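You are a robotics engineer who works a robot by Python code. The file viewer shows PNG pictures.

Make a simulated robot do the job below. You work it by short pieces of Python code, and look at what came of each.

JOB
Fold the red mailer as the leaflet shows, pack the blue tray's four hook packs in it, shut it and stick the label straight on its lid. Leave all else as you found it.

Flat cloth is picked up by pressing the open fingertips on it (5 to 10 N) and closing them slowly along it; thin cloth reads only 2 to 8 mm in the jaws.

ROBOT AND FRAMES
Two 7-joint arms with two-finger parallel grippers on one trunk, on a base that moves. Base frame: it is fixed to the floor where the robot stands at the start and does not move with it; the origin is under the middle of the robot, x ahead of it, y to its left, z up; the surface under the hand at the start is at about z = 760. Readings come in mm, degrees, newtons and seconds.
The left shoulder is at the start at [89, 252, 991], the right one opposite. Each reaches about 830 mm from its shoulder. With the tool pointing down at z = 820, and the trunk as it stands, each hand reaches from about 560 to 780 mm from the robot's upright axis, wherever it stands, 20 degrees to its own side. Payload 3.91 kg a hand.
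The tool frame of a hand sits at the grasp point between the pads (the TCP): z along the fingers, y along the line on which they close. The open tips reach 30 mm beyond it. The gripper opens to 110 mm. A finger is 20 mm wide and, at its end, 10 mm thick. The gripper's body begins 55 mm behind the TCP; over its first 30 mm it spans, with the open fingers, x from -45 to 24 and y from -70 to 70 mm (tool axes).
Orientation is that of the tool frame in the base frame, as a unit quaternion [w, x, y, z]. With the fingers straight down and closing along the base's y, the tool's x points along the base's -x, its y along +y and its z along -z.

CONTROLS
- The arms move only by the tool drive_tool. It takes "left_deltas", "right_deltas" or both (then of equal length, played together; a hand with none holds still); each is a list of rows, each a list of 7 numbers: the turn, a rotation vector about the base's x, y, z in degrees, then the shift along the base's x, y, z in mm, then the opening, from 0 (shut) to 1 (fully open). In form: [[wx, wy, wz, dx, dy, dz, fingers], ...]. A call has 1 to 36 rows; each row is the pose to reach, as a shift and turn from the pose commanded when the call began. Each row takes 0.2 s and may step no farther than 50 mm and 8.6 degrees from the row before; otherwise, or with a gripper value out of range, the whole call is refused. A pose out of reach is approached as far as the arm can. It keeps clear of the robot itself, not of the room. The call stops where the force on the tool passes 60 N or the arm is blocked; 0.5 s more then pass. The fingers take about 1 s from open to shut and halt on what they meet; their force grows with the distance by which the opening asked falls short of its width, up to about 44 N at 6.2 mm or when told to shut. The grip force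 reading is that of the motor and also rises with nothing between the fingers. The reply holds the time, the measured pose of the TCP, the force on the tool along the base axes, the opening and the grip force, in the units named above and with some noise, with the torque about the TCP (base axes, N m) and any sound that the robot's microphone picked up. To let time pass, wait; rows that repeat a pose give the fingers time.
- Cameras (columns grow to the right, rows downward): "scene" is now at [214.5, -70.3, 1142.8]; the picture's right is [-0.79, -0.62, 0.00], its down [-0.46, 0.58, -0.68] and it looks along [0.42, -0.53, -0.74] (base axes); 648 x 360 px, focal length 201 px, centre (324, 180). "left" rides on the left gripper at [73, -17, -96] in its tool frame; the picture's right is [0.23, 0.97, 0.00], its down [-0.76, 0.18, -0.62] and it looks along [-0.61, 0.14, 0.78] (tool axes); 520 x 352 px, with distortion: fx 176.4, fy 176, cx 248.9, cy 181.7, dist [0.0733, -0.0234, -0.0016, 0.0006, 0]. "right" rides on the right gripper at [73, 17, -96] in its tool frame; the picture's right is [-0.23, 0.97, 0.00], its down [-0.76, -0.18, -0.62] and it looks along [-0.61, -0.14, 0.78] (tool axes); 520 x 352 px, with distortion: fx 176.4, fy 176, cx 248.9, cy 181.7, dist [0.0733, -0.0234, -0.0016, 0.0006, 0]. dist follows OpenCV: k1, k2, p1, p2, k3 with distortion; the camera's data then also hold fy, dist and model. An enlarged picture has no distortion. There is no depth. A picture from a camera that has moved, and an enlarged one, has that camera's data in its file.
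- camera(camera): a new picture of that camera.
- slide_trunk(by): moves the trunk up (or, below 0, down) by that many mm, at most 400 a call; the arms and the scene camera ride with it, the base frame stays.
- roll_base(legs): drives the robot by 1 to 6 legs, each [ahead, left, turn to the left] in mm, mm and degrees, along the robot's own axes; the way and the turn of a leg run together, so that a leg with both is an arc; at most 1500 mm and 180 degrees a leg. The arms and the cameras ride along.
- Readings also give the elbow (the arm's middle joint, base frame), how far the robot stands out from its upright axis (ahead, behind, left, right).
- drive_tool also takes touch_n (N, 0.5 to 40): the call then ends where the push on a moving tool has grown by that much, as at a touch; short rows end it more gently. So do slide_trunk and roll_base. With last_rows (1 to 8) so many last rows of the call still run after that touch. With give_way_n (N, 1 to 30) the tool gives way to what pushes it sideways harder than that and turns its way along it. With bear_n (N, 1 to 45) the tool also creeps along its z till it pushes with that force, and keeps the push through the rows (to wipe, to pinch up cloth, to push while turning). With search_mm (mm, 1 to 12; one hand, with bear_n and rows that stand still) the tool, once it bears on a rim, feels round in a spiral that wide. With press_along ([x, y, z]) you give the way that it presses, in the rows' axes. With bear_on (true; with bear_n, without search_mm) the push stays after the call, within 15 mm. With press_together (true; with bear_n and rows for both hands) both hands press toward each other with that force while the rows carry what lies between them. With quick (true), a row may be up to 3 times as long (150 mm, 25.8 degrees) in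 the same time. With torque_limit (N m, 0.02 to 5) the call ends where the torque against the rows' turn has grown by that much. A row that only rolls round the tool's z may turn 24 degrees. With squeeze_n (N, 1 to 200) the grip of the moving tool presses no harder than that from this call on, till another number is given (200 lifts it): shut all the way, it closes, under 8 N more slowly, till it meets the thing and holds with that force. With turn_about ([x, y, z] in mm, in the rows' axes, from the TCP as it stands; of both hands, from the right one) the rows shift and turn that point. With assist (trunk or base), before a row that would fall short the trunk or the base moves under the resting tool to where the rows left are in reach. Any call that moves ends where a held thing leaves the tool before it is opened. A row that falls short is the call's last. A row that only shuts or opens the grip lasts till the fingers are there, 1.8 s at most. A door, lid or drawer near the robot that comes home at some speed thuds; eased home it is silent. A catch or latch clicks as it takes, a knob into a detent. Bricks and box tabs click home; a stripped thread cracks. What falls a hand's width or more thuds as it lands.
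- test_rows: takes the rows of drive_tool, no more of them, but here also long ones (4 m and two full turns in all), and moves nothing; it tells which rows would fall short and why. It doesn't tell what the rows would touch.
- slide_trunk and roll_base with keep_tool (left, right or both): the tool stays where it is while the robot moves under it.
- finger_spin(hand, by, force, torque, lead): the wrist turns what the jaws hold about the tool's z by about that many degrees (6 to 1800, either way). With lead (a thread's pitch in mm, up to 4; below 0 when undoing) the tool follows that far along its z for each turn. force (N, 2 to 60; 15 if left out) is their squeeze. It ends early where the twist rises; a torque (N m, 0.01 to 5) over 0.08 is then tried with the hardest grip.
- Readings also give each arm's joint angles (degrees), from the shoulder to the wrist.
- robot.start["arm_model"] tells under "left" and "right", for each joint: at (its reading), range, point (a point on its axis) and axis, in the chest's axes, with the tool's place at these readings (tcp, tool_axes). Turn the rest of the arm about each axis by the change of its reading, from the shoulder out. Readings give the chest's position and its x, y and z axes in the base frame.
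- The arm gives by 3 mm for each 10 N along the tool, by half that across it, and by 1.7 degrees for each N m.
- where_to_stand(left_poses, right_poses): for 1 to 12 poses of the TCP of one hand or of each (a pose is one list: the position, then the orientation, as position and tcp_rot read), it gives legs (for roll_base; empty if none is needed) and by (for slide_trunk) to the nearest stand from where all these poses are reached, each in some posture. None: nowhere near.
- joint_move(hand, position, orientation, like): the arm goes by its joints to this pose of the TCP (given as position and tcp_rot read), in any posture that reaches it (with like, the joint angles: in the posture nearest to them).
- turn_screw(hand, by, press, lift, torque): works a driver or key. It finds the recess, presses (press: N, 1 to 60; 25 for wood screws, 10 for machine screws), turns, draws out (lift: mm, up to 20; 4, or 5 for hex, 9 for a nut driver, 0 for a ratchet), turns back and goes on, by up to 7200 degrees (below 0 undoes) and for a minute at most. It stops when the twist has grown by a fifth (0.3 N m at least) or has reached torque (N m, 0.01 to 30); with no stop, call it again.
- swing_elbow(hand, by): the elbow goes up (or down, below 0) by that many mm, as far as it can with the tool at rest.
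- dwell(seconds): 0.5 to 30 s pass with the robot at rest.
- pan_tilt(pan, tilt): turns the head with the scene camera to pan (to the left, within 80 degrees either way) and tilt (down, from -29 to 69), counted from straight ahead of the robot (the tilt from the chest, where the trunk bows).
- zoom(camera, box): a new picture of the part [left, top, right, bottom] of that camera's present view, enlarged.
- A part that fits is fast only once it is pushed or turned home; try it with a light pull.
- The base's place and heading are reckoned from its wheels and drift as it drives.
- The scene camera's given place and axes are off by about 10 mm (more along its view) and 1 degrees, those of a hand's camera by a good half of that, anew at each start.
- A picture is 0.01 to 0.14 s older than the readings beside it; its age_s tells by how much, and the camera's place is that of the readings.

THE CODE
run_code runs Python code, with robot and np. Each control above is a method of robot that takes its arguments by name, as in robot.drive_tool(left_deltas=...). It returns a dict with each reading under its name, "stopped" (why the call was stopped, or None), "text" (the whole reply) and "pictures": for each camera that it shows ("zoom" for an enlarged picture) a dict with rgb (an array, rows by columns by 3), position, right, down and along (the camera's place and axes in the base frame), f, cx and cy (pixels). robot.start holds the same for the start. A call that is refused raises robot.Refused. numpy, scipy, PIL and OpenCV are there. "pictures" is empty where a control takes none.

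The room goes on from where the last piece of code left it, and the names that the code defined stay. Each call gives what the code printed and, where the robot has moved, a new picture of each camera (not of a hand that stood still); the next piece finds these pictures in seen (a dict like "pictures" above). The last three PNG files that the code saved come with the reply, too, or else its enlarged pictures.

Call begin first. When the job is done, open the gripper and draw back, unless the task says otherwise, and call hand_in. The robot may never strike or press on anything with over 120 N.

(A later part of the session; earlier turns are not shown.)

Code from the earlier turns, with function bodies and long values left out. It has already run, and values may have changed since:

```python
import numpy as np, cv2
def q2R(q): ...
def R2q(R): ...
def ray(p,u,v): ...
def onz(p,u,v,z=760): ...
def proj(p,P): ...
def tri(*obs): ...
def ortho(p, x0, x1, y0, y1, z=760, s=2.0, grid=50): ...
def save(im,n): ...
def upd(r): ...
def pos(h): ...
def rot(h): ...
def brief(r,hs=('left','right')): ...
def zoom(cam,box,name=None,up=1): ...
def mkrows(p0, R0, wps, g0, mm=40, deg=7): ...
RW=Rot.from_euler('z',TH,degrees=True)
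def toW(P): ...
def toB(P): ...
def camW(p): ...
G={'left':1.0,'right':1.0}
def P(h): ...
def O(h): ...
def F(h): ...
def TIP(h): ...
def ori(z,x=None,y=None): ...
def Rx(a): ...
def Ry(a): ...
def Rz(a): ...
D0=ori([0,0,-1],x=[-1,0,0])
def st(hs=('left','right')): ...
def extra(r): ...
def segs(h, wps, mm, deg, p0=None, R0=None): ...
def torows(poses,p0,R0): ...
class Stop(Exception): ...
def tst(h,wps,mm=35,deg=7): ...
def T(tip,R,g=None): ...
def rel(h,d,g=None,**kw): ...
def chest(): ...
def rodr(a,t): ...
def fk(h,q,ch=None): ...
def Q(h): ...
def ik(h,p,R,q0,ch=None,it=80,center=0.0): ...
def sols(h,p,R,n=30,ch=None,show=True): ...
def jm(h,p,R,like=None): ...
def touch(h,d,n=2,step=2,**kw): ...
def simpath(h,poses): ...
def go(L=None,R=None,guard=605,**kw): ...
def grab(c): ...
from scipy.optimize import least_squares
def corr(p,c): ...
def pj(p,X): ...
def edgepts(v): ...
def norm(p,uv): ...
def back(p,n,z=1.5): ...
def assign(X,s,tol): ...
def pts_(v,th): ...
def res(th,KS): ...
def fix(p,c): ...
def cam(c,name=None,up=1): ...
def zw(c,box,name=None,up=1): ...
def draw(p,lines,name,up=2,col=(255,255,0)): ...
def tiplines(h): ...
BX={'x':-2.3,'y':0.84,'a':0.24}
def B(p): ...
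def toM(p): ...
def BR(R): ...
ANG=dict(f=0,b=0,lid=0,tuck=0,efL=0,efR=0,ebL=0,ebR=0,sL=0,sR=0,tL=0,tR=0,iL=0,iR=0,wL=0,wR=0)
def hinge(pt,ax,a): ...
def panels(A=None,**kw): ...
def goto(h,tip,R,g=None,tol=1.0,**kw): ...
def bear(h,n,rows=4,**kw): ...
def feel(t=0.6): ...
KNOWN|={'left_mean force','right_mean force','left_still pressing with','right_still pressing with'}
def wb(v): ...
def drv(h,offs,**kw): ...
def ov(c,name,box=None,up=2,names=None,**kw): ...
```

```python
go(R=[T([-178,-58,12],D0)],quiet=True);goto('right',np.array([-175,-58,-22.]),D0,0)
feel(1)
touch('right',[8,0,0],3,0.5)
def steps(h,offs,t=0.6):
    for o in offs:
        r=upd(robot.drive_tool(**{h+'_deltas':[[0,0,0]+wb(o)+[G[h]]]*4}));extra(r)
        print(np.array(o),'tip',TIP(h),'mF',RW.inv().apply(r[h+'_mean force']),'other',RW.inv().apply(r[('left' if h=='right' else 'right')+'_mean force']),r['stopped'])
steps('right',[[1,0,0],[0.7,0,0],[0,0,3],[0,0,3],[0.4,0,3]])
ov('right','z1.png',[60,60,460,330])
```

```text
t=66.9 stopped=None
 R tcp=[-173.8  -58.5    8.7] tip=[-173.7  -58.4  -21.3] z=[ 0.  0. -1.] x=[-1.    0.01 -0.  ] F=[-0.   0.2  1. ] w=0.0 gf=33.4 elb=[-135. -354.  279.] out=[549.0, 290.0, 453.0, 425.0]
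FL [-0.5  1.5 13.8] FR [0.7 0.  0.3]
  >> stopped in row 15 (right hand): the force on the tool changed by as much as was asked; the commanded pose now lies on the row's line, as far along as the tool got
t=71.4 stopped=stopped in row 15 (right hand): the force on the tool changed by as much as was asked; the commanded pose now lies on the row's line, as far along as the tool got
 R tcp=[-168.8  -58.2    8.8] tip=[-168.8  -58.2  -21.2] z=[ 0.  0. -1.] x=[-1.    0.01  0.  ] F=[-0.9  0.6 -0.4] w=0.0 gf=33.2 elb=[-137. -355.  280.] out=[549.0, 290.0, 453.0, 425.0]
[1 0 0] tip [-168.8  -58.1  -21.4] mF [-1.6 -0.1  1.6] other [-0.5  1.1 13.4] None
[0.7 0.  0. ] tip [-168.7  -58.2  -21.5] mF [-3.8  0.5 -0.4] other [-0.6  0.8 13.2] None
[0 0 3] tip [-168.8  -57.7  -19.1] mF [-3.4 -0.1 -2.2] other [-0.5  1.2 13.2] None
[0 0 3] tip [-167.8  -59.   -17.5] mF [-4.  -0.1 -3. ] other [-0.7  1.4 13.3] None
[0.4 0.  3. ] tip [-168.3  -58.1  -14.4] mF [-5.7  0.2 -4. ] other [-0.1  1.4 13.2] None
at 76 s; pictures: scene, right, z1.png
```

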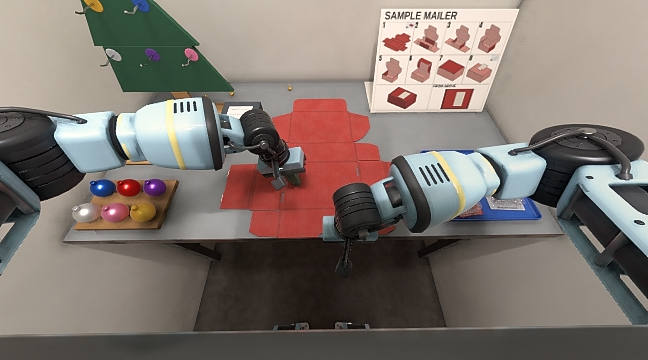

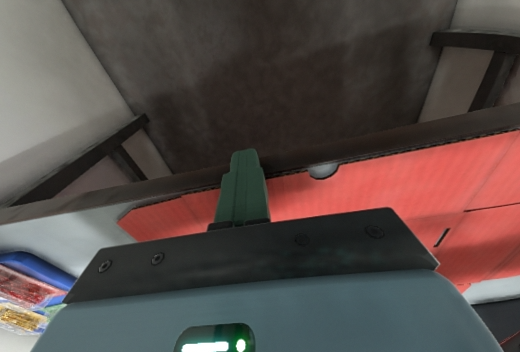

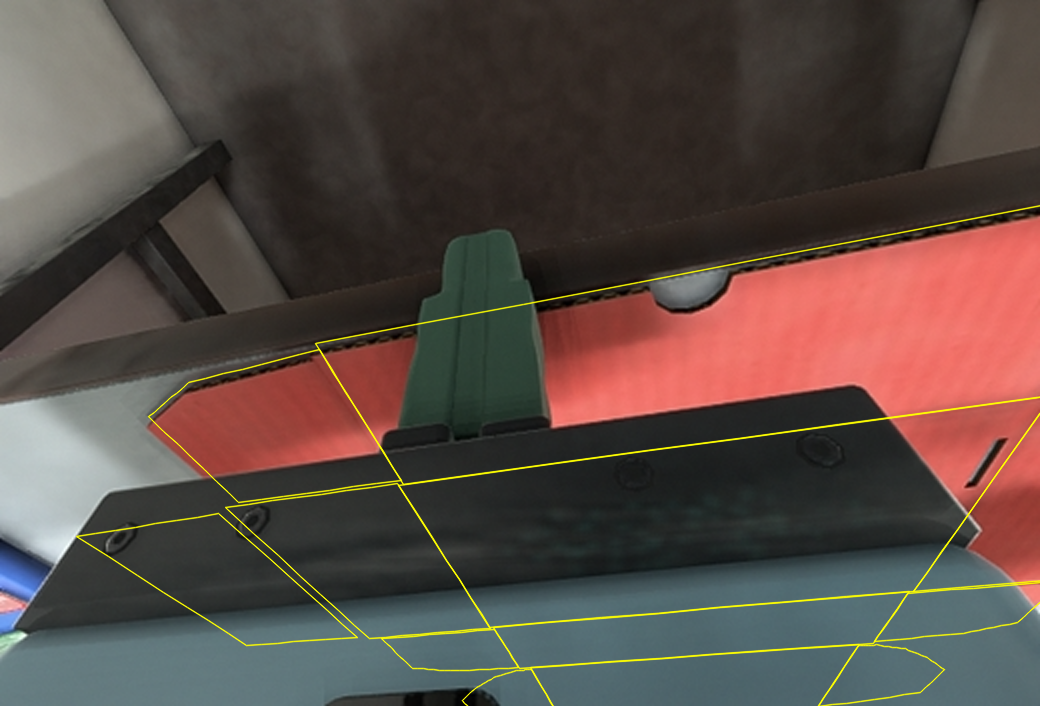

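```python
rel('right',[-35,0,0])
drv('left',[[-2*i,0,0] for i in range(1,12)],bear_n=10,press_along=[0,0,-1],bear_on=True)
ov('scene','z2.png',[190,90,470,250])
```

```text
t=76.7 stopped=None
 R tcp=[-199.3  -57.6   14.8] tip=[-199.2  -57.6  -15.2] z=[ 0.  0. -1.] x=[-1.    0.01 -0.  ] F=[-0.1  0.5 -0.1] w=0.0 gf=32.7 elb=[-135. -351.  274.] out=[549.0, 290.0, 453.0, 423.0]
t=79.2 stopped=None
 L tcp=[-20.1  77.6  33.6] tip=[-19.8  69.8   4.6] z=[ 0.01 -0.26 -0.97] x=[-1.    0.   -0.01] F=[ 4.4  0.8 10.6] w=0.0 gf=33.2 elb=[-141.  394.  318.] out=[526.0, 290.0, 462.0, 423.0]
at 79 s; pictures: scene, right, left, z2.png
```

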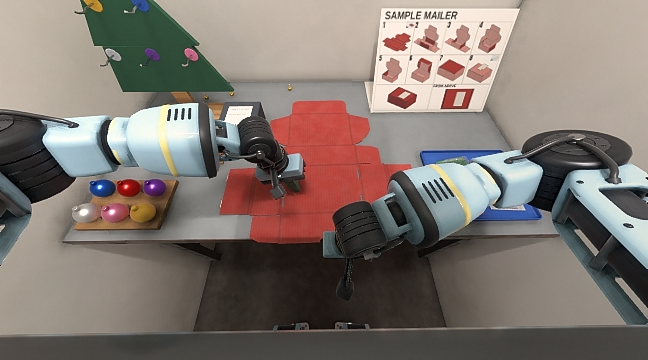

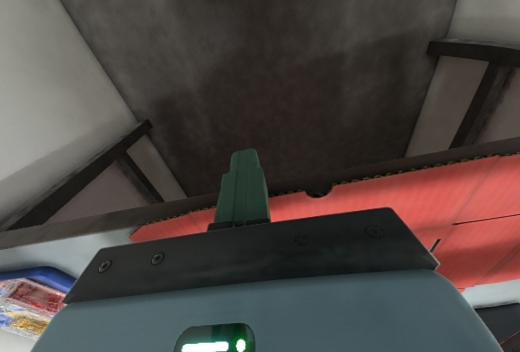

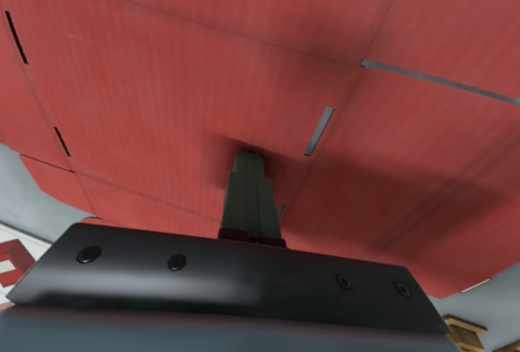

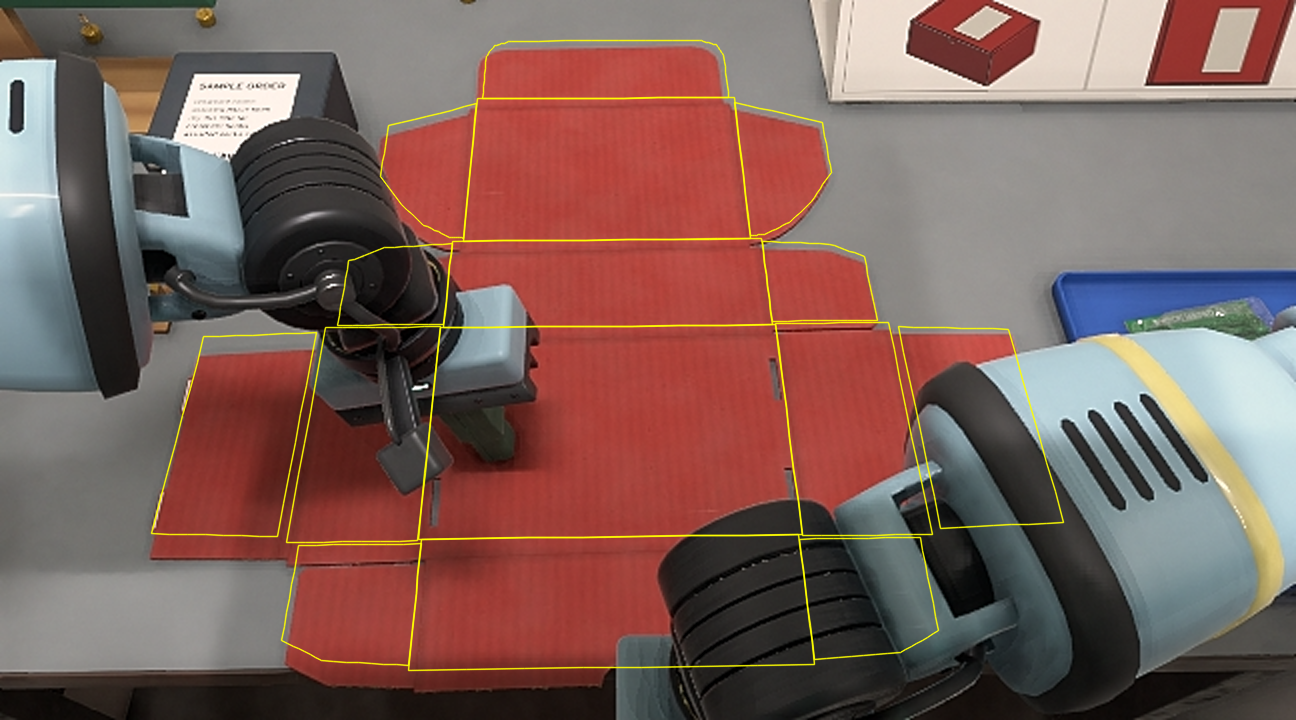

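```python
from scipy.spatial import cKDTree
def dense(pn,names=None,step=4):
    out=[];tg=[]
    for k,L in pn.items():
        if names and k not in names: continue
        for j,(a,b) in enumerate(zip(L[:-1],L[1:])):
            key=(k,j)
            n=dense.n.setdefault(key,max(2,int(np.linalg.norm(b-a)/step)))
            t=((np.arange(n)+.5)/n)[:,None];out.append(a+(b-a)*t);tg.append(a+(b-a)*(t+.5/n))
    return np.vstack(out),np.vstack(tg)
dense.n={}
def fit(views,keys,tols=(14,8,4,3),names=None,show=True):
    E=[edgepts(v) for v in views]
    def setp(x):
        for k,v in zip(keys,x): (BX if k in BX else ANG)[k]=float(v)
    x=np.array([(BX if k in BX else ANG)[k] for k in keys],float);x0=x.copy()
    for tol in tols:
        setp(x);X,Xt=dense(panels(),names);As=[]
        for v,e in zip(views,E):
            uv=np.stack(pj(v,X),1);ut=np.stack(pj(v,Xt),1);d,i=cKDTree(uv).query(e)
            sc=np.linalg.norm(X[i]-v['position'],axis=1)/v['f'];k=d*sc<tol+2
            t=(ut-uv)[i[k]];t/=np.linalg.norm(t,axis=1)[:,None]+1e-9
            As.append((i[k],e[k],np.stack([-t[:,1],t[:,0]],1)*sc[k][:,None]))
        def rs(x):
            setp(x);X,_=dense(panels(),names)
            return np.concatenate([((np.stack(pj(v,X[i]),1)-e)*n).sum(1) for v,(i,e,n) in zip(views,As)]+[(x-x0)*0.02])
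        o=least_squares(rs,x,loss='cauchy',f_scale=max(1,tol/4),max_nfev=8);x=o.x
    setp(x)
    if show: print({k:round(float(v),1) for k,v in zip(keys,x)},'n',len(o.fun),'med',np.round(np.median(np.abs(o.fun)),2))
    return x
BX['x']-=11
z=zw('scene',[190,90,470,250]);fit([z],['x','y','a']);draw(z,panels().values(),'z2.png');
```

```text
{'x': -12.4, 'y': -0.7, 'a': 1.4} n 800 med 0.29
at 79 s; pictures: z2.png
```

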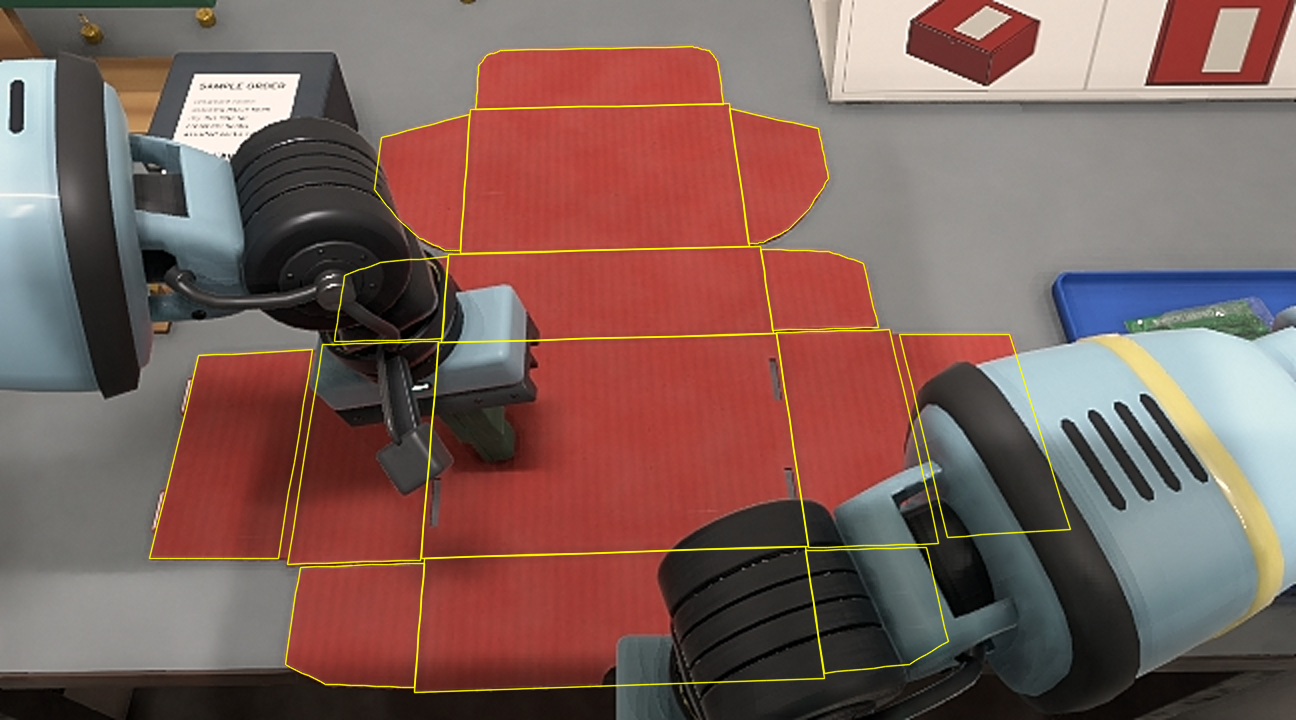

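```python
def pin(h,mxy,R,g,n=14,zup=25,z0=1.5):
    k=h[0].upper();p=B([mxy[0],mxy[1],0])
    go(**{k:[T(p+[0,0,zup],R,g),T(p+[0,0,z0+6],R,g)]},quiet=True)
    touch(h,[0,0,-14],3,1.5,quiet=True)
    bear(h,n,rows=5,bear_on=True,press_along=[0,0,-1])
rel('left',[0,0,22],quiet=True)
pin('left',[10,50],BR(D0),0.8)
RF=BR(Ry(-25)*Rx(12)*D0)
def fpt(c,R,off): # tip centre such that the tool-frame offset point lies at c
    return np.array(c,float)-R.apply(off)
tip=fpt(B([-165,-80,-12]),RF,[-10,0,0]);print(tip)
go(R=[T(tip+[-20,0,0],RF,0)],quiet=True);goto('right',tip,RF,0)
feel(1)
steps('right',[[12,0,0],[1,0,3],[0,0,4],[0,0,4],[0,0,4],[1,0,4]])
ov('right','z1.png',[60,20,460,290])
```

```text
>> stopped in row 6 (left hand): the force on the tool changed by as much as was asked; the commanded pose now lies on the row's line, as far along as the tool got
t=82.7 stopped=stopped in row 6 (left hand): the force on the tool changed by as much as was asked; the commanded pose now lies on the row's line, as far along as the tool got
 L tcp=[ 0.9 48.2 31.8] tip=[ 1.  48.2  1.8] z=[ 0.  0. -1.] x=[-1.   -0.02 -0.  ] F=[ 1.3 -1.  -0.1] w=87.6 gf=0.0 elb=[-115.  316.  330.] out=[546.0, 290.0, 384.0, 423.0]
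t=83.9 stopped=None
 L tcp=[ 0.7 48.2 31.7] tip=[ 0.8 48.2  1.7] z=[ 0.  0. -1.] x=[-1.   -0.02 -0.  ] F=[ 0.1  1.9 12.7] w=87.6 gf=0.1 elb=[-115.  316.  330.] out=[545.0, 290.0, 384.0, 423.0]
[-184.5  -84.9  -16.2]
note: right model err 7 margin 0 [  94.5   32.  -122.5  140.6 -163.5   81.2  -60.7]
t=86.5 stopped=None
 R tcp=[-197.5  -89.9   11. ] tip=[-185.4  -83.3  -15.7] z=[ 0.4   0.22 -0.89] x=[-0.91 -0.02 -0.42] F=[-0.4  0.4 -0.3] w=0.0 gf=32.9 elb=[-143. -384.  302.] out=[545.0, 291.0, 385.0, 462.0]
FL [ 0.3  2.2 14.8] FR [-0.1 -0.2 -0.2]
[12  0  0] tip [-173.2  -83.9  -16.4] mF [-0.4 -0.2 -0.6] other [-0.1  2.5 14.3] None
[1 0 3] tip [-174.3  -82.2  -13.8] mF [-1.3 -0.2 -0.9] other [-0.2  1.9 13.8] None
[0 0 4] tip [-173.5  -82.8   -9.4] mF [-1.4 -0.1 -1.5] other [-0.5  2.3 13.7] None
[0 0 4] tip [-173.4  -83.3   -4.8] mF [-1.8 -0.3 -1.9] other [-0.2  2.3 14.3] None
[0 0 4] tip [-172.4  -82.4   -1.2] mF [-2.6 -0.9 -1.7] other [ 0.3  2.1 13.9] None
[1 0 4] tip [-172.6  -82.     2.6] mF [-2.1 -0.1 -1.9] other [ 0.   2.  13.9] None
at 93 s; pictures: scene, right, left, z1.png
```

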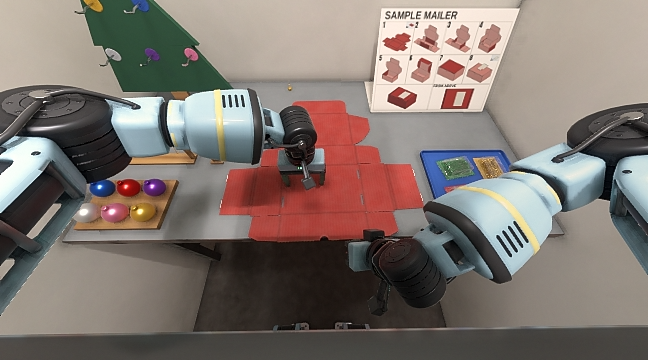

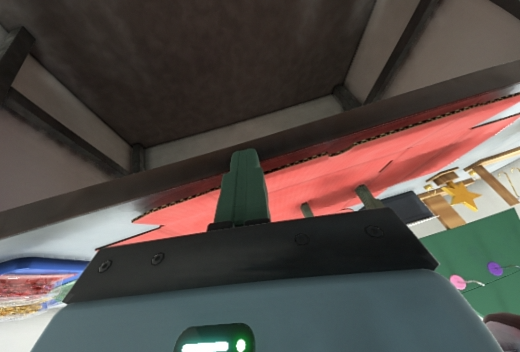

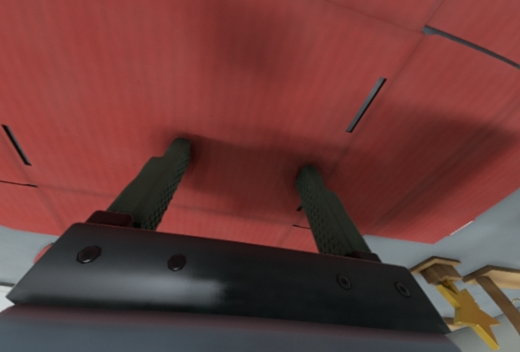

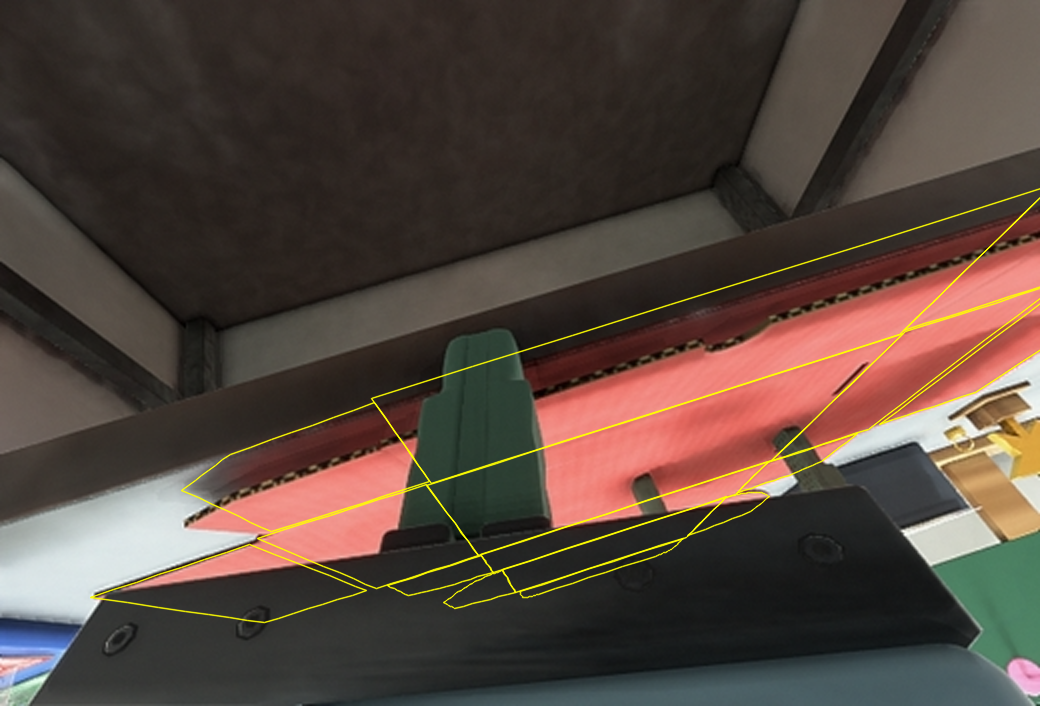

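```python
print(Q('right'))
def fcorner(th,y=-80,d=18,tilt=25):
    t=np.radians(th);E=np.array([-79-79.3*np.cos(t)-0.8*np.sin(t),y,0.8+79.3*np.sin(t)-0.8*np.cos(t)])
    a=np.radians(max(90-tilt,th));return B(E+d*np.array([np.cos(a),0,-np.sin(a)]))
def mv(h,tip,R=None,hold=3,**kw):
    R=O(h) if R is None else R
    ps=segs(h,[T(tip,R,None)],kw.pop('mm',8),kw.pop('deg',4));ps+=[ps[-1]]*hold
    r=upd(robot.drive_tool(**{h+'_deltas':torows(ps,P(h),O(h))},**kw));extra(r)
    o='left' if h=='right' else 'right'
    print('tip',TIP(h),'F',RW.inv().apply(r.get(h+'_mean force',r[h+'_force'])),'other',RW.inv().apply(r.get(o+'_mean force',r[o+'_force'])),r['stopped'])
    if r['stopped'] and 'touch_n' not in kw: raise Stop(r['stopped'])
    return r
for a,d in[(16,10),(24,12),(34,15),(45,18),(60,18),(75,18),(90,18)]:
    print(a,end=' ');mv('right',fpt(fcorner(a,d=d),RF,[-10,0,0]),RF)
    if np.linalg.norm(F('right'))>10: break
ov('scene','z2.png',[190,90,470,250],f=a)
```

```text
[ 108.5   28.9 -127.7  139.6 -156.5   73.3  -55.1]
16 tip [-171.4  -85.7    9.3] F [-2.9 -0.1 -2.9] other [ 0.9 -0.2 13.6] None
24 tip [-164.8  -86.7   17.9] F [-4.6 -2.2 -2.5] other [ 2.7 -0.2 12.9] None
34 tip [-159.4  -83.2   27.3] F [-5.7 -2.2 -1.7] other [ 3.4 -0.1 12.8] None
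45 tip [-147.2  -84.5   36.8] F [-4.7 -0.9 -1.4] other [ 3.6 -0.2 13.2] None
60 tip [-130.4  -81.8   48.4] F [-3.6  0.2 -1.4] other [ 3.9 -0.  15.2] None
75 tip [-116.3  -81.5   52.4] F [-3.8 -0.  -1. ] other [ 4.1 -0.2 14.9] None
90 tip [-99.1 -84.3  59.7] F [-3.8  0.1 -0.5] other [ 3.8 -0.1 14. ] None
at 101 s; pictures: scene, right, z2.png
```

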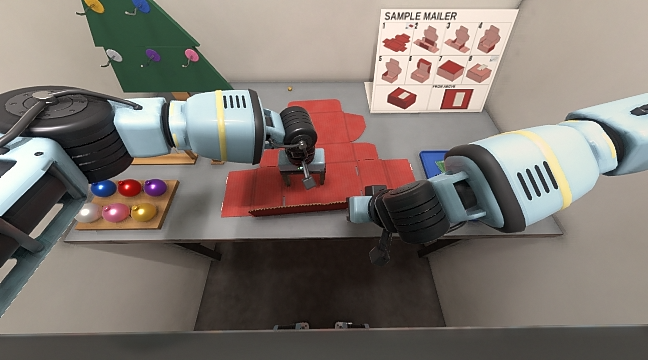

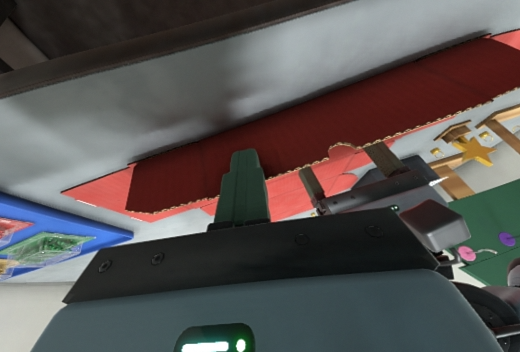

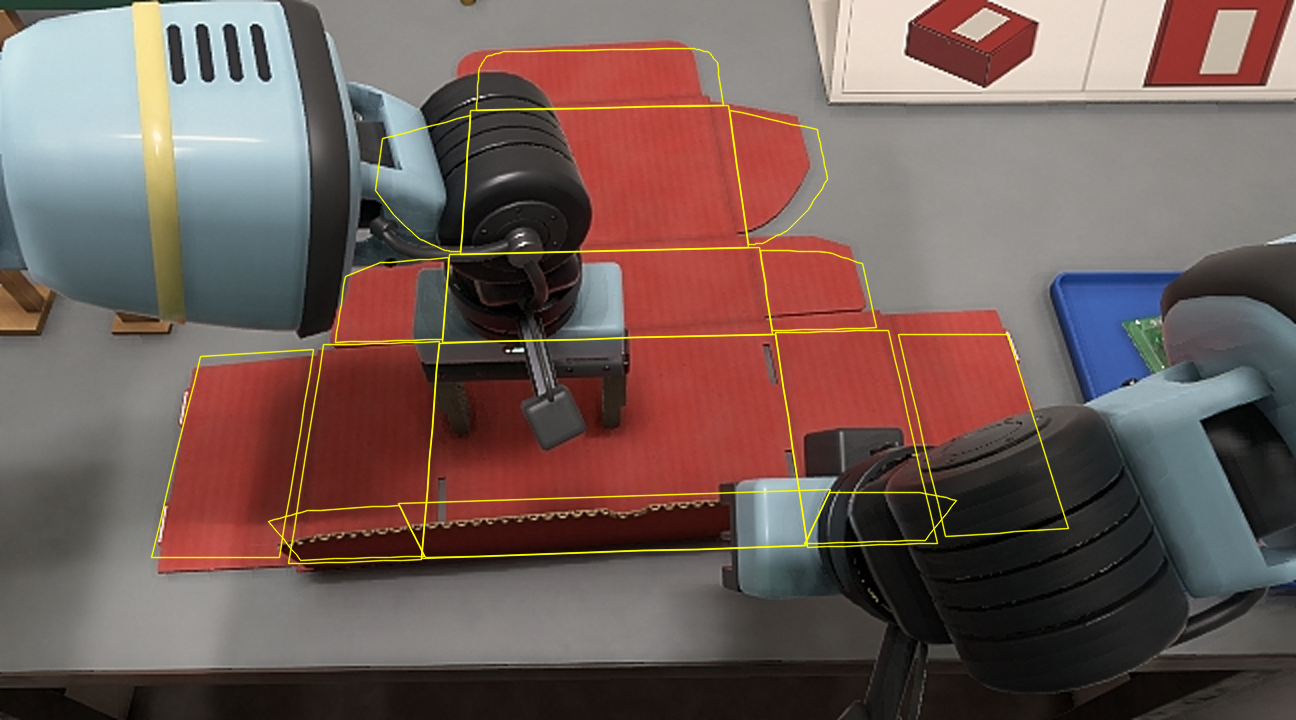

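```python
BX['a']=4.5;ANG['f']=80
z=zw('scene',[190,90,470,250]);fit([z,cam('right')],['x','y','a','f'])
rel('right',[-60,0,0],mm=10)
z=zw('scene',[190,90,470,250]);pr=cam('right');ANG['f']=60;fit([z,pr],['f'],tols=(25,14,8,4));draw(z,panels().values(),'z2.png');draw(pr,panels().values(),'z1.png');
```

```text
{'x': -5.6, 'y': -1.9, 'a': 4.6, 'f': 80.3} n 1119 med 0.56
t=102.8 stopped=None
 R tcp=[-168.9  -90.    86.4] tip=[-156.6  -83.7   59.8] z=[ 0.41  0.21 -0.89] x=[-0.91 -0.02 -0.42] F=[ 0.2  0.4 -1.5] w=0.0 gf=33.0 elb=[-137. -394.  364.] out=[547.0, 290.0, 384.0, 474.0]
{'f': 47.5} n 1342 med 0.58
at 103 s; pictures: scene, right, z2.png, z1.png
```

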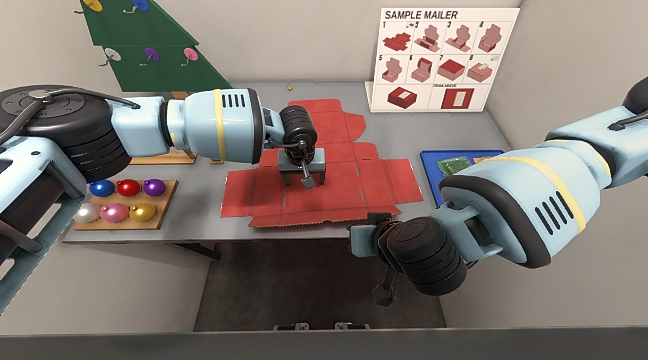

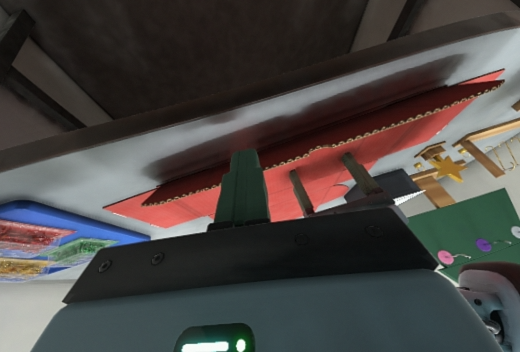

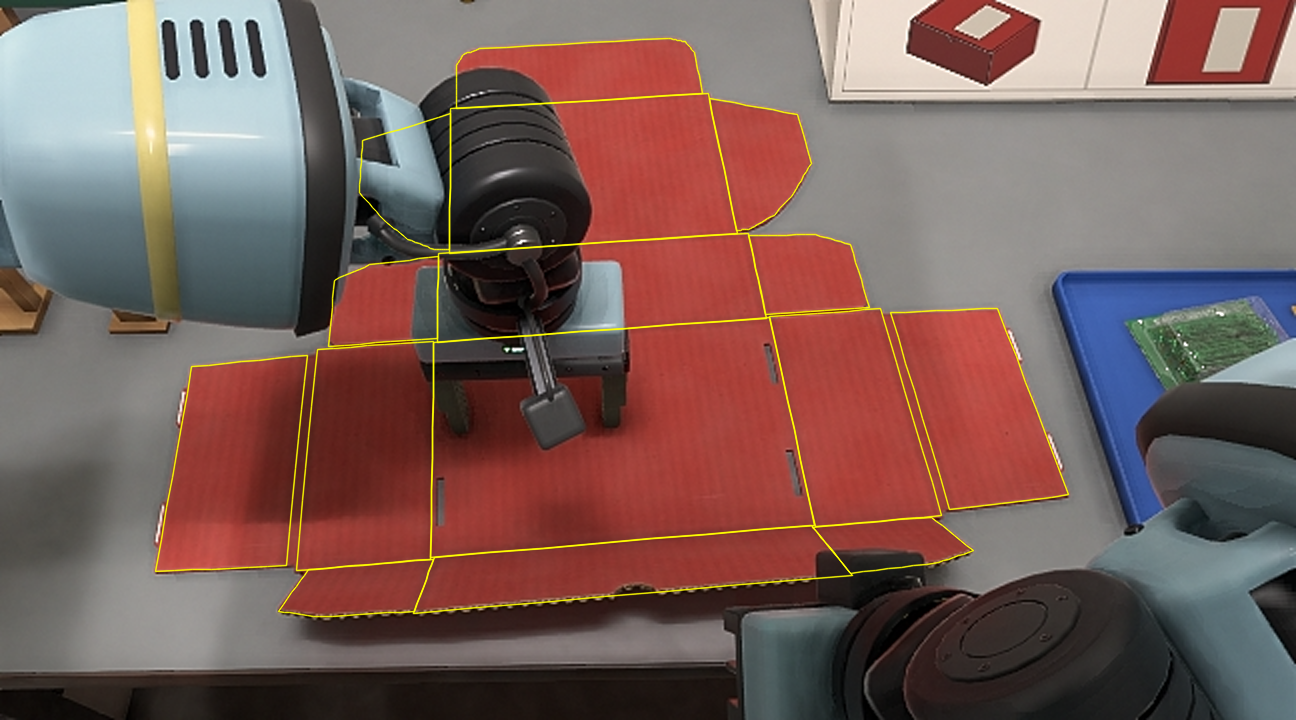

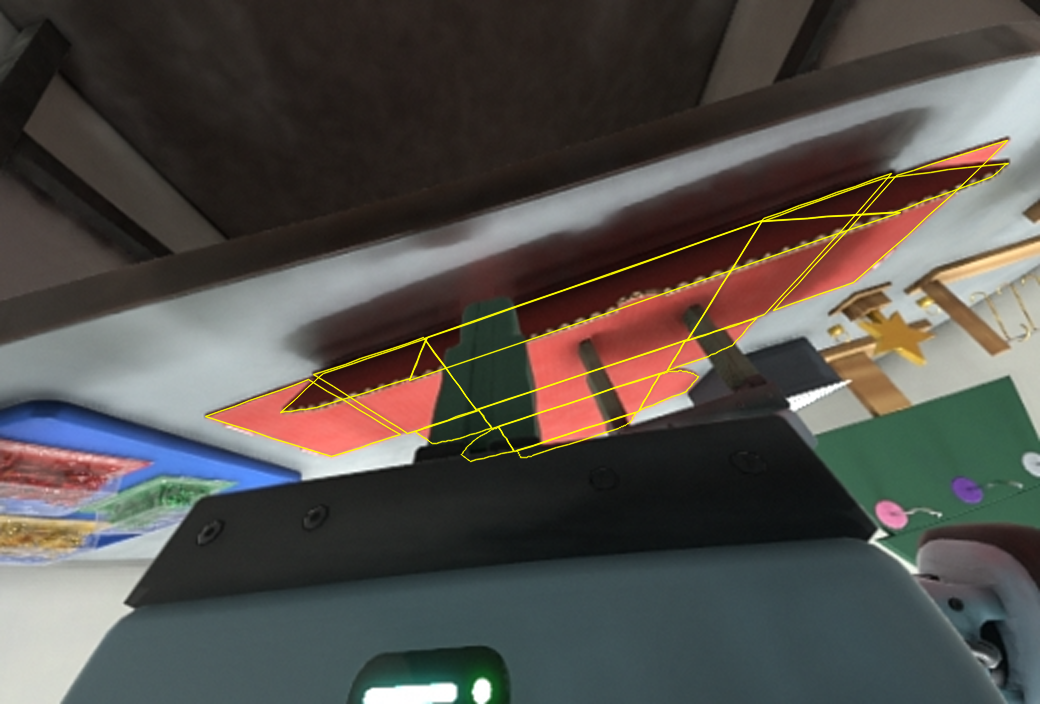

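```python
rows=[[0,0,-0.5*i,0,0,0,G['left']] for i in range(1,11)]
r=upd(robot.drive_tool(left_deltas=rows,bear_n=12,press_along=[0,0,-1],bear_on=True));extra(r);st(('left',))
BX['a']=1;BX['x']=-9
z=zw('scene',[190,90,470,250]);fit([z,cam('right')],['x','y','a','f']);draw(z,panels().values(),'z2.png');
```

```text
t=105.0 stopped=None
 L tcp=[ 0.2 48.7 32.8] tip=[ 0.2 48.7  2.8] z=[ 0. -0. -1.] x=[-1.    0.05 -0.  ] F=[-1.3 -0.6 11. ] w=87.5 gf=0.0 elb=[-111.  316.  327.] out=[545.0, 291.0, 384.0, 474.0]
{'x': -6.3, 'y': -2.0, 'a': 4.5, 'f': 35.4} n 1418 med 0.53
at 105 s; pictures: scene, left, z2.png
```

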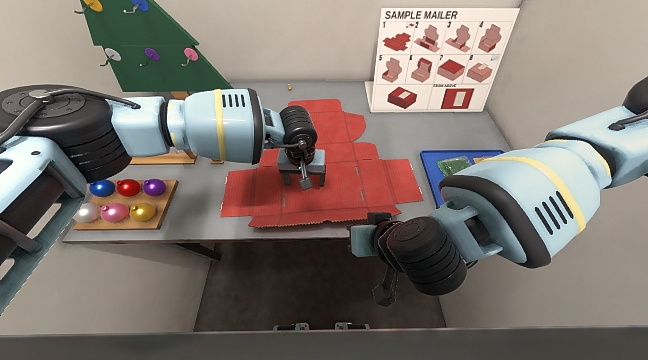

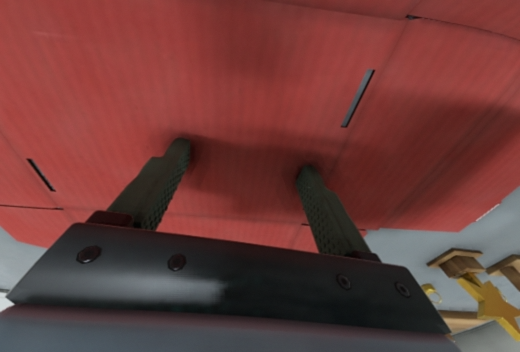

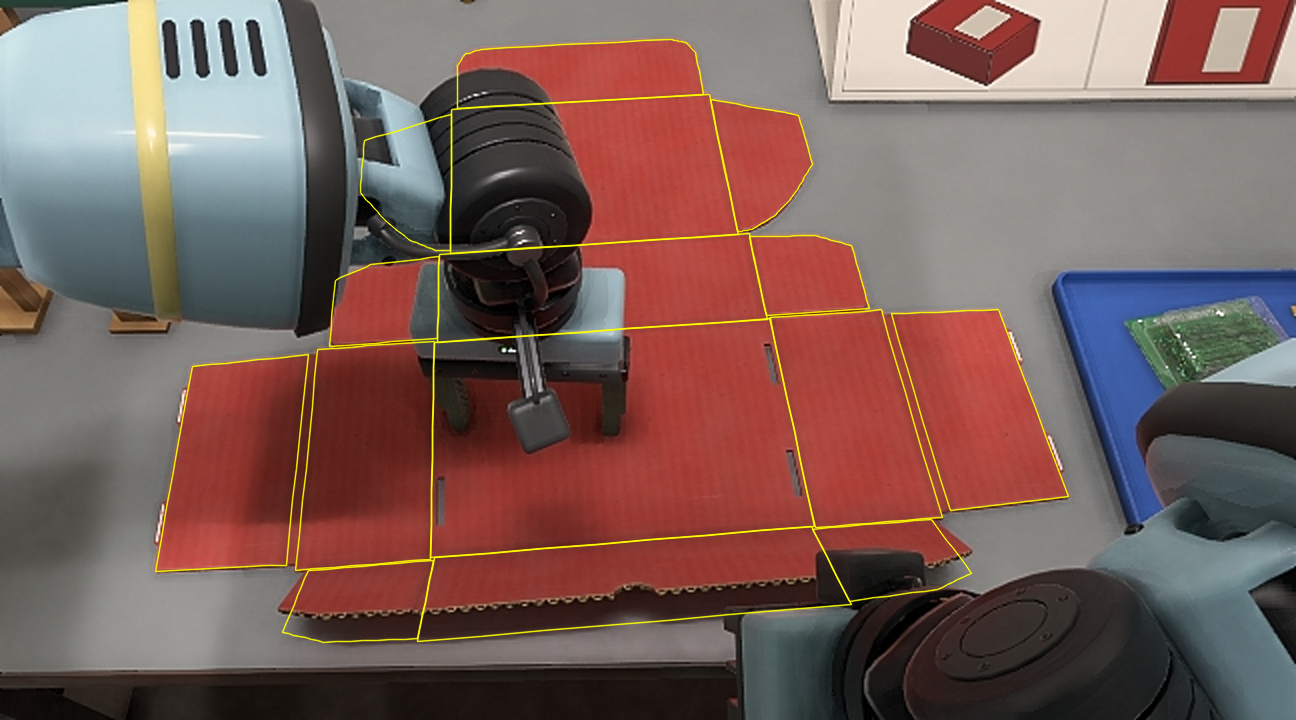

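```python
ANG['f']=47.5
bear('left',6,rows=5,bear_on=True,press_along=[0,0,-1])
p=B([97,-232,0])
go(R=[T([-150,-120,110],D0,0),T(p+[0,0,80],BR(D0),0),T(p+[0,0,8],BR(D0),0)])
touch('right',[0,0,-12],2,1.2)
d=Rz(BX['a']).apply([-1,0,0])
drv('right',[d*2.5*i for i in range(1,11)],bear_n=2,press_along=[0,0,-1])
z=zw('scene',[190,90,470,250]);BX['a']=3;fit([z],['x','y','a']);draw(z,panels().values(),'z2.png');
```

```text
t=106.1 stopped=None
 L tcp=[ 0.1 48.8 32.8] tip=[ 0.1 48.8  2.8] z=[ 0. -0. -1.] x=[-1.    0.06 -0.  ] F=[-1.  -0.6  5.6] w=87.5 gf=0.2 elb=[-114.  316.  327.] out=[545.0, 290.0, 384.0, 474.0]
t=109.8 stopped=None
 R tcp=[ 109.8 -224.7   37.7] tip=[ 109.9 -224.5    7.7] z=[ 0.    0.01 -1.  ] x=[-1.   -0.07 -0.  ] F=[-0.2 -0.  -0.4] w=0.0 gf=32.6 elb=[-130. -375.  355.] out=[661.0, 289.0, 384.0, 459.0]
  >> stopped in row 9 (right hand): the force on the tool changed by as much as was asked; the commanded pose now lies on the row's line, as far along as the tool got
t=112.1 stopped=stopped in row 9 (right hand): the force on the tool changed by as much as was asked; the commanded pose now lies on the row's line, as far along as the tool got
 R tcp=[ 107.1 -226.5   30. ] tip=[ 107.2 -226.3    0. ] z=[ 0.    0.01 -1.  ] x=[-1.   -0.07 -0.  ] F=[ 0.  -0.2 -1. ] w=0.0 gf=32.4 elb=[-131. -376.  347.] out=[660.0, 289.0, 384.0, 459.0]
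t=114.4 stopped=None
 R tcp=[  83.9 -228.8   30.2] tip=[  84.1 -228.7    0.2] z=[ 0.01  0.   -1.  ] x=[-1.   -0.07 -0.01] F=[2.8 0.2 2.7] w=0.0 gf=33.6 elb=[-138. -395.  358.] out=[635.0, 289.0, 384.0, 479.0]
{'x': -11.1, 'y': -1.0, 'a': 2.4} n 849 med 0.43
at 114 s; pictures: scene, right, z2.png
```

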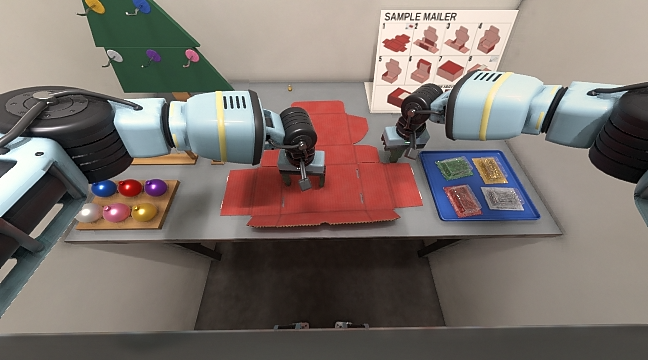

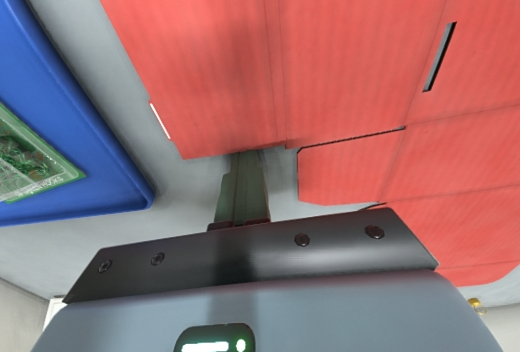

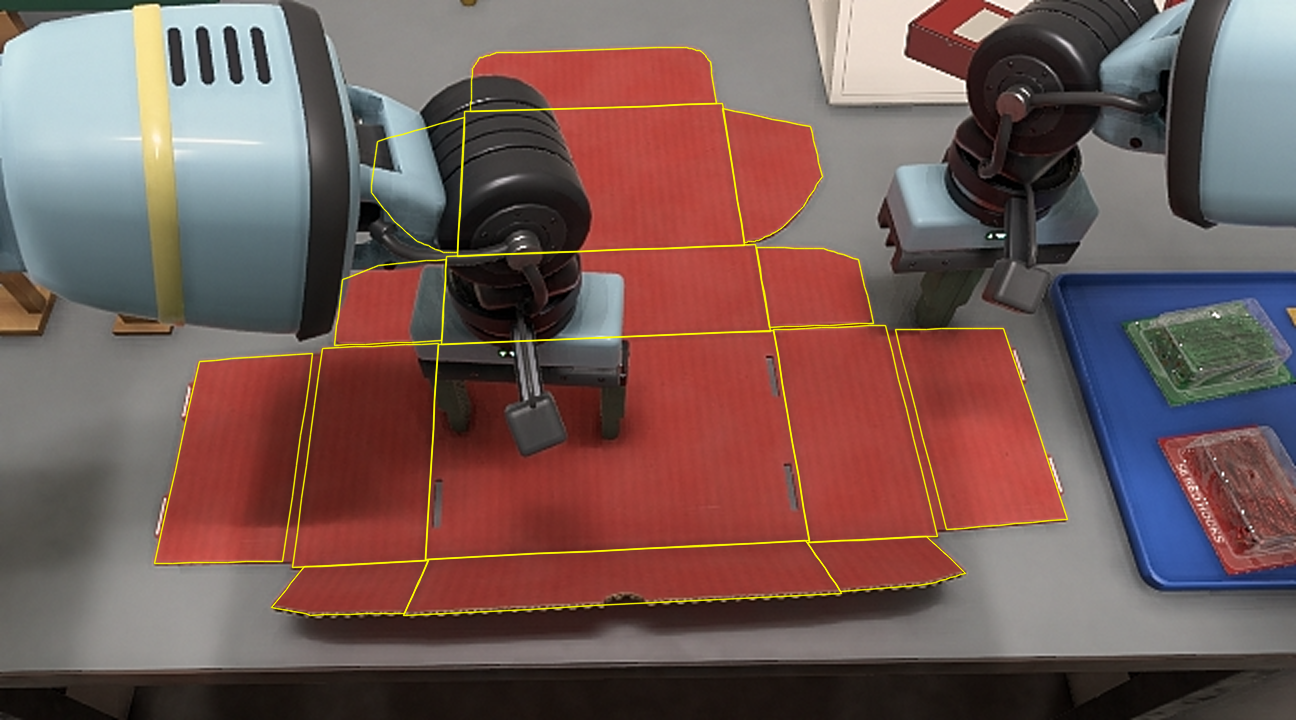

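```python
drv('right',[d*2.5*i for i in range(1,8)],bear_n=2,press_along=[0,0,-1])
go(R=[T(TIP('right')+[8,0,0],O('right')),T(TIP('right')+[8,0,70],O('right'))],quiet=True)
z=zw('scene',[190,90,470,250]);BX['a']=0;BX['x']-=4;fit([z],['x','y','a'])
rel('left',[0,0,25],quiet=True)
RP=BR(Ry(-35)*D0)
w=[T(B([-22,-15,30]),RP,0.8)]
if tst('left',w):
    pin('left',[-22,-15],RP,0.8,n=26,zup=30,z0=7)
RS=BR(Rz(-90)*D0);p=B([240,-192,0])
w=[T(p+[0,0,70],RS,0),T(p+[0,0,8],RS,0)]
if tst('right',w): go(R=w)
print(Q('left'),Q('right'))
```

```text
t=116.3 stopped=None
 R tcp=[  65.8 -229.3   29.8] tip=[  66.  -229.2   -0.2] z=[ 0.01  0.   -1.  ] x=[-1.   -0.07 -0.01] F=[ 3.4 -1.3  2.6] w=0.0 gf=33.2 elb=[-145. -406.  361.] out=[618.0, 289.0, 384.0, 491.0]
{'x': -15.7, 'y': 0.7, 'a': -0.7} n 901 med 0.42
left every row is in reach
  >> stopped in row 5 (left hand): the force on the tool changed by as much as was asked; the commanded pose now lies on the row's line, as far along as the tool got
t=121.4 stopped=stopped in row 5 (left hand): the force on the tool changed by as much as was asked; the commanded pose now lies on the row's line, as far along as the tool got
 L tcp=[-55.7 -14.   33.1] tip=[-38.5 -14.2   8.5] z=[ 0.57 -0.01 -0.82] x=[-0.82  0.01 -0.57] F=[-0.3  0.5  0.5] w=87.6 gf=0.0 elb=[-108.  262.  319.] out=[623.0, 289.0, 328.0, 502.0]
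t=122.6 stopped=None
 L tcp=[-57.8 -13.8  32.3] tip=[-40.2 -14.    8. ] z=[ 0.59 -0.01 -0.81] x=[-0.81  0.01 -0.59] F=[-2.3  2.6 25.7] w=87.5 gf=0.0 elb=[-111.  259.  317.] out=[622.0, 290.0, 328.0, 502.0]
right right hand would fall short: row 12, 13, 14, 15, 16 (row 12: the arm is stretched; short by 5.0 mm and 2.0 degrees; the last pose is in reach with the trunk moved by -150.0 mm; with assist the robot looks for a place from which the rows are in reach)
[ 107.7    5.4 -117.7  107.3 -142.7   80.1  -62.5] [ 121.1   35.5 -114.2   83.6  -83.2   69.  -138. ]
at 123 s; pictures: scene, right, left, 162_zoom.png
```

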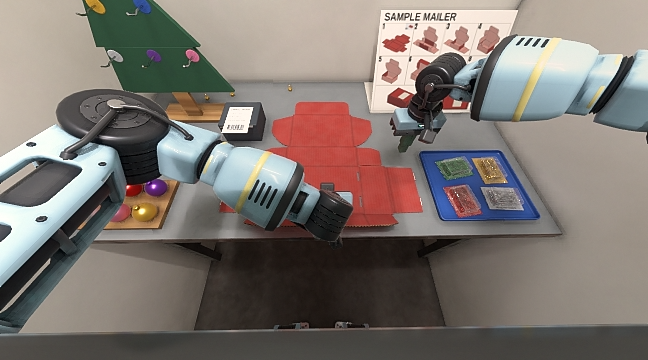

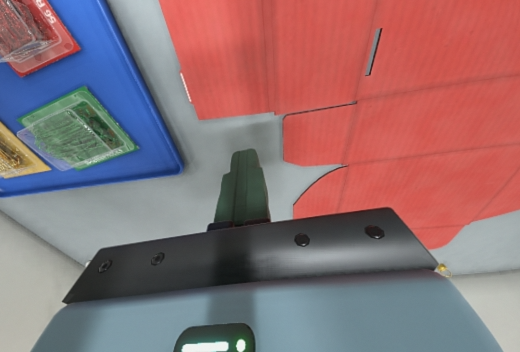

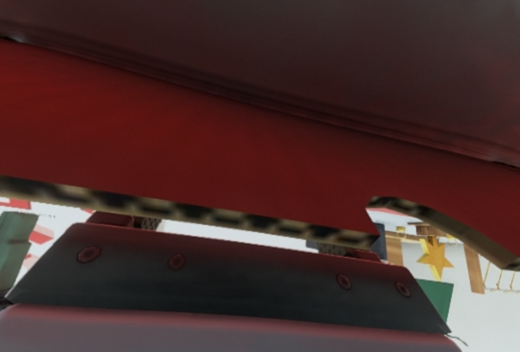

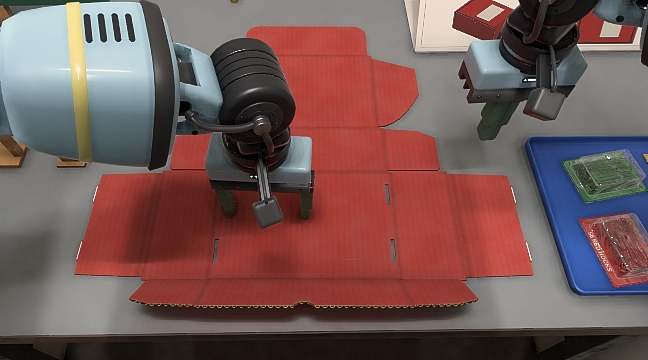

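```python
go(L=[T([-45,60,130],Ry(-15)*D0,0.8)],quiet=True)
r=upd(robot.roll_base(legs=[[60,0,0]]));extra(r);st()
go(L=[T([-20,200,200],D0,0.8)],R=[T([100,-240,150],D0,0)])
z=zw('scene',[180,95,470,275]);fit([z],['x','y','a','f']);draw(z,panels().values(),'z2.png');
```

```text
t=125.5 stopped=None
 L tcp=[ 12.9  58.6 149.9] tip=[ 20.1  58.7 120.8] z=[ 0.24  0.   -0.97] x=[-0.97 -0.   -0.24] F=[ 0.5 -0.  -0.9] w=87.3 gf=0.0 elb=[-57. 359. 404.]
 R tcp=[ 135.6 -231.   100.6] tip=[ 135.6 -230.8   70.6] z=[ 0.    0.01 -1.  ] x=[-1.   -0.07 -0.  ] F=[-0.5 -0.7 -2.3] w=0.0 gf=32.8 elb=[ -88. -419.  393.] out=[624.0, 288.0, 418.0, 502.0]
t=127.6 stopped=None
 L tcp=[-20.1 199.4 230.6] tip=[-20.  199.2 200.6] z=[ 0.   -0.01 -1.  ] x=[-1.  0. -0.] F=[ 0.4  0.8 -0.3] w=87.3 gf=0.0 elb=[-139.  485.  436.]
 R tcp=[  97.5 -237.8  180.5] tip=[  97.5 -237.9  150.5] z=[ 0. -0. -1.] x=[-1. -0. -0.] F=[-0.6  0.5  0.1] w=0.0 gf=32.4 elb=[-115. -452.  434.] out=[587.0, 288.0, 548.0, 533.0]
{'x': -17.0, 'y': 2.1, 'a': -0.8, 'f': 48.4} n 1043 med 0.33
at 128 s; pictures: scene, right, left, z2.png
```

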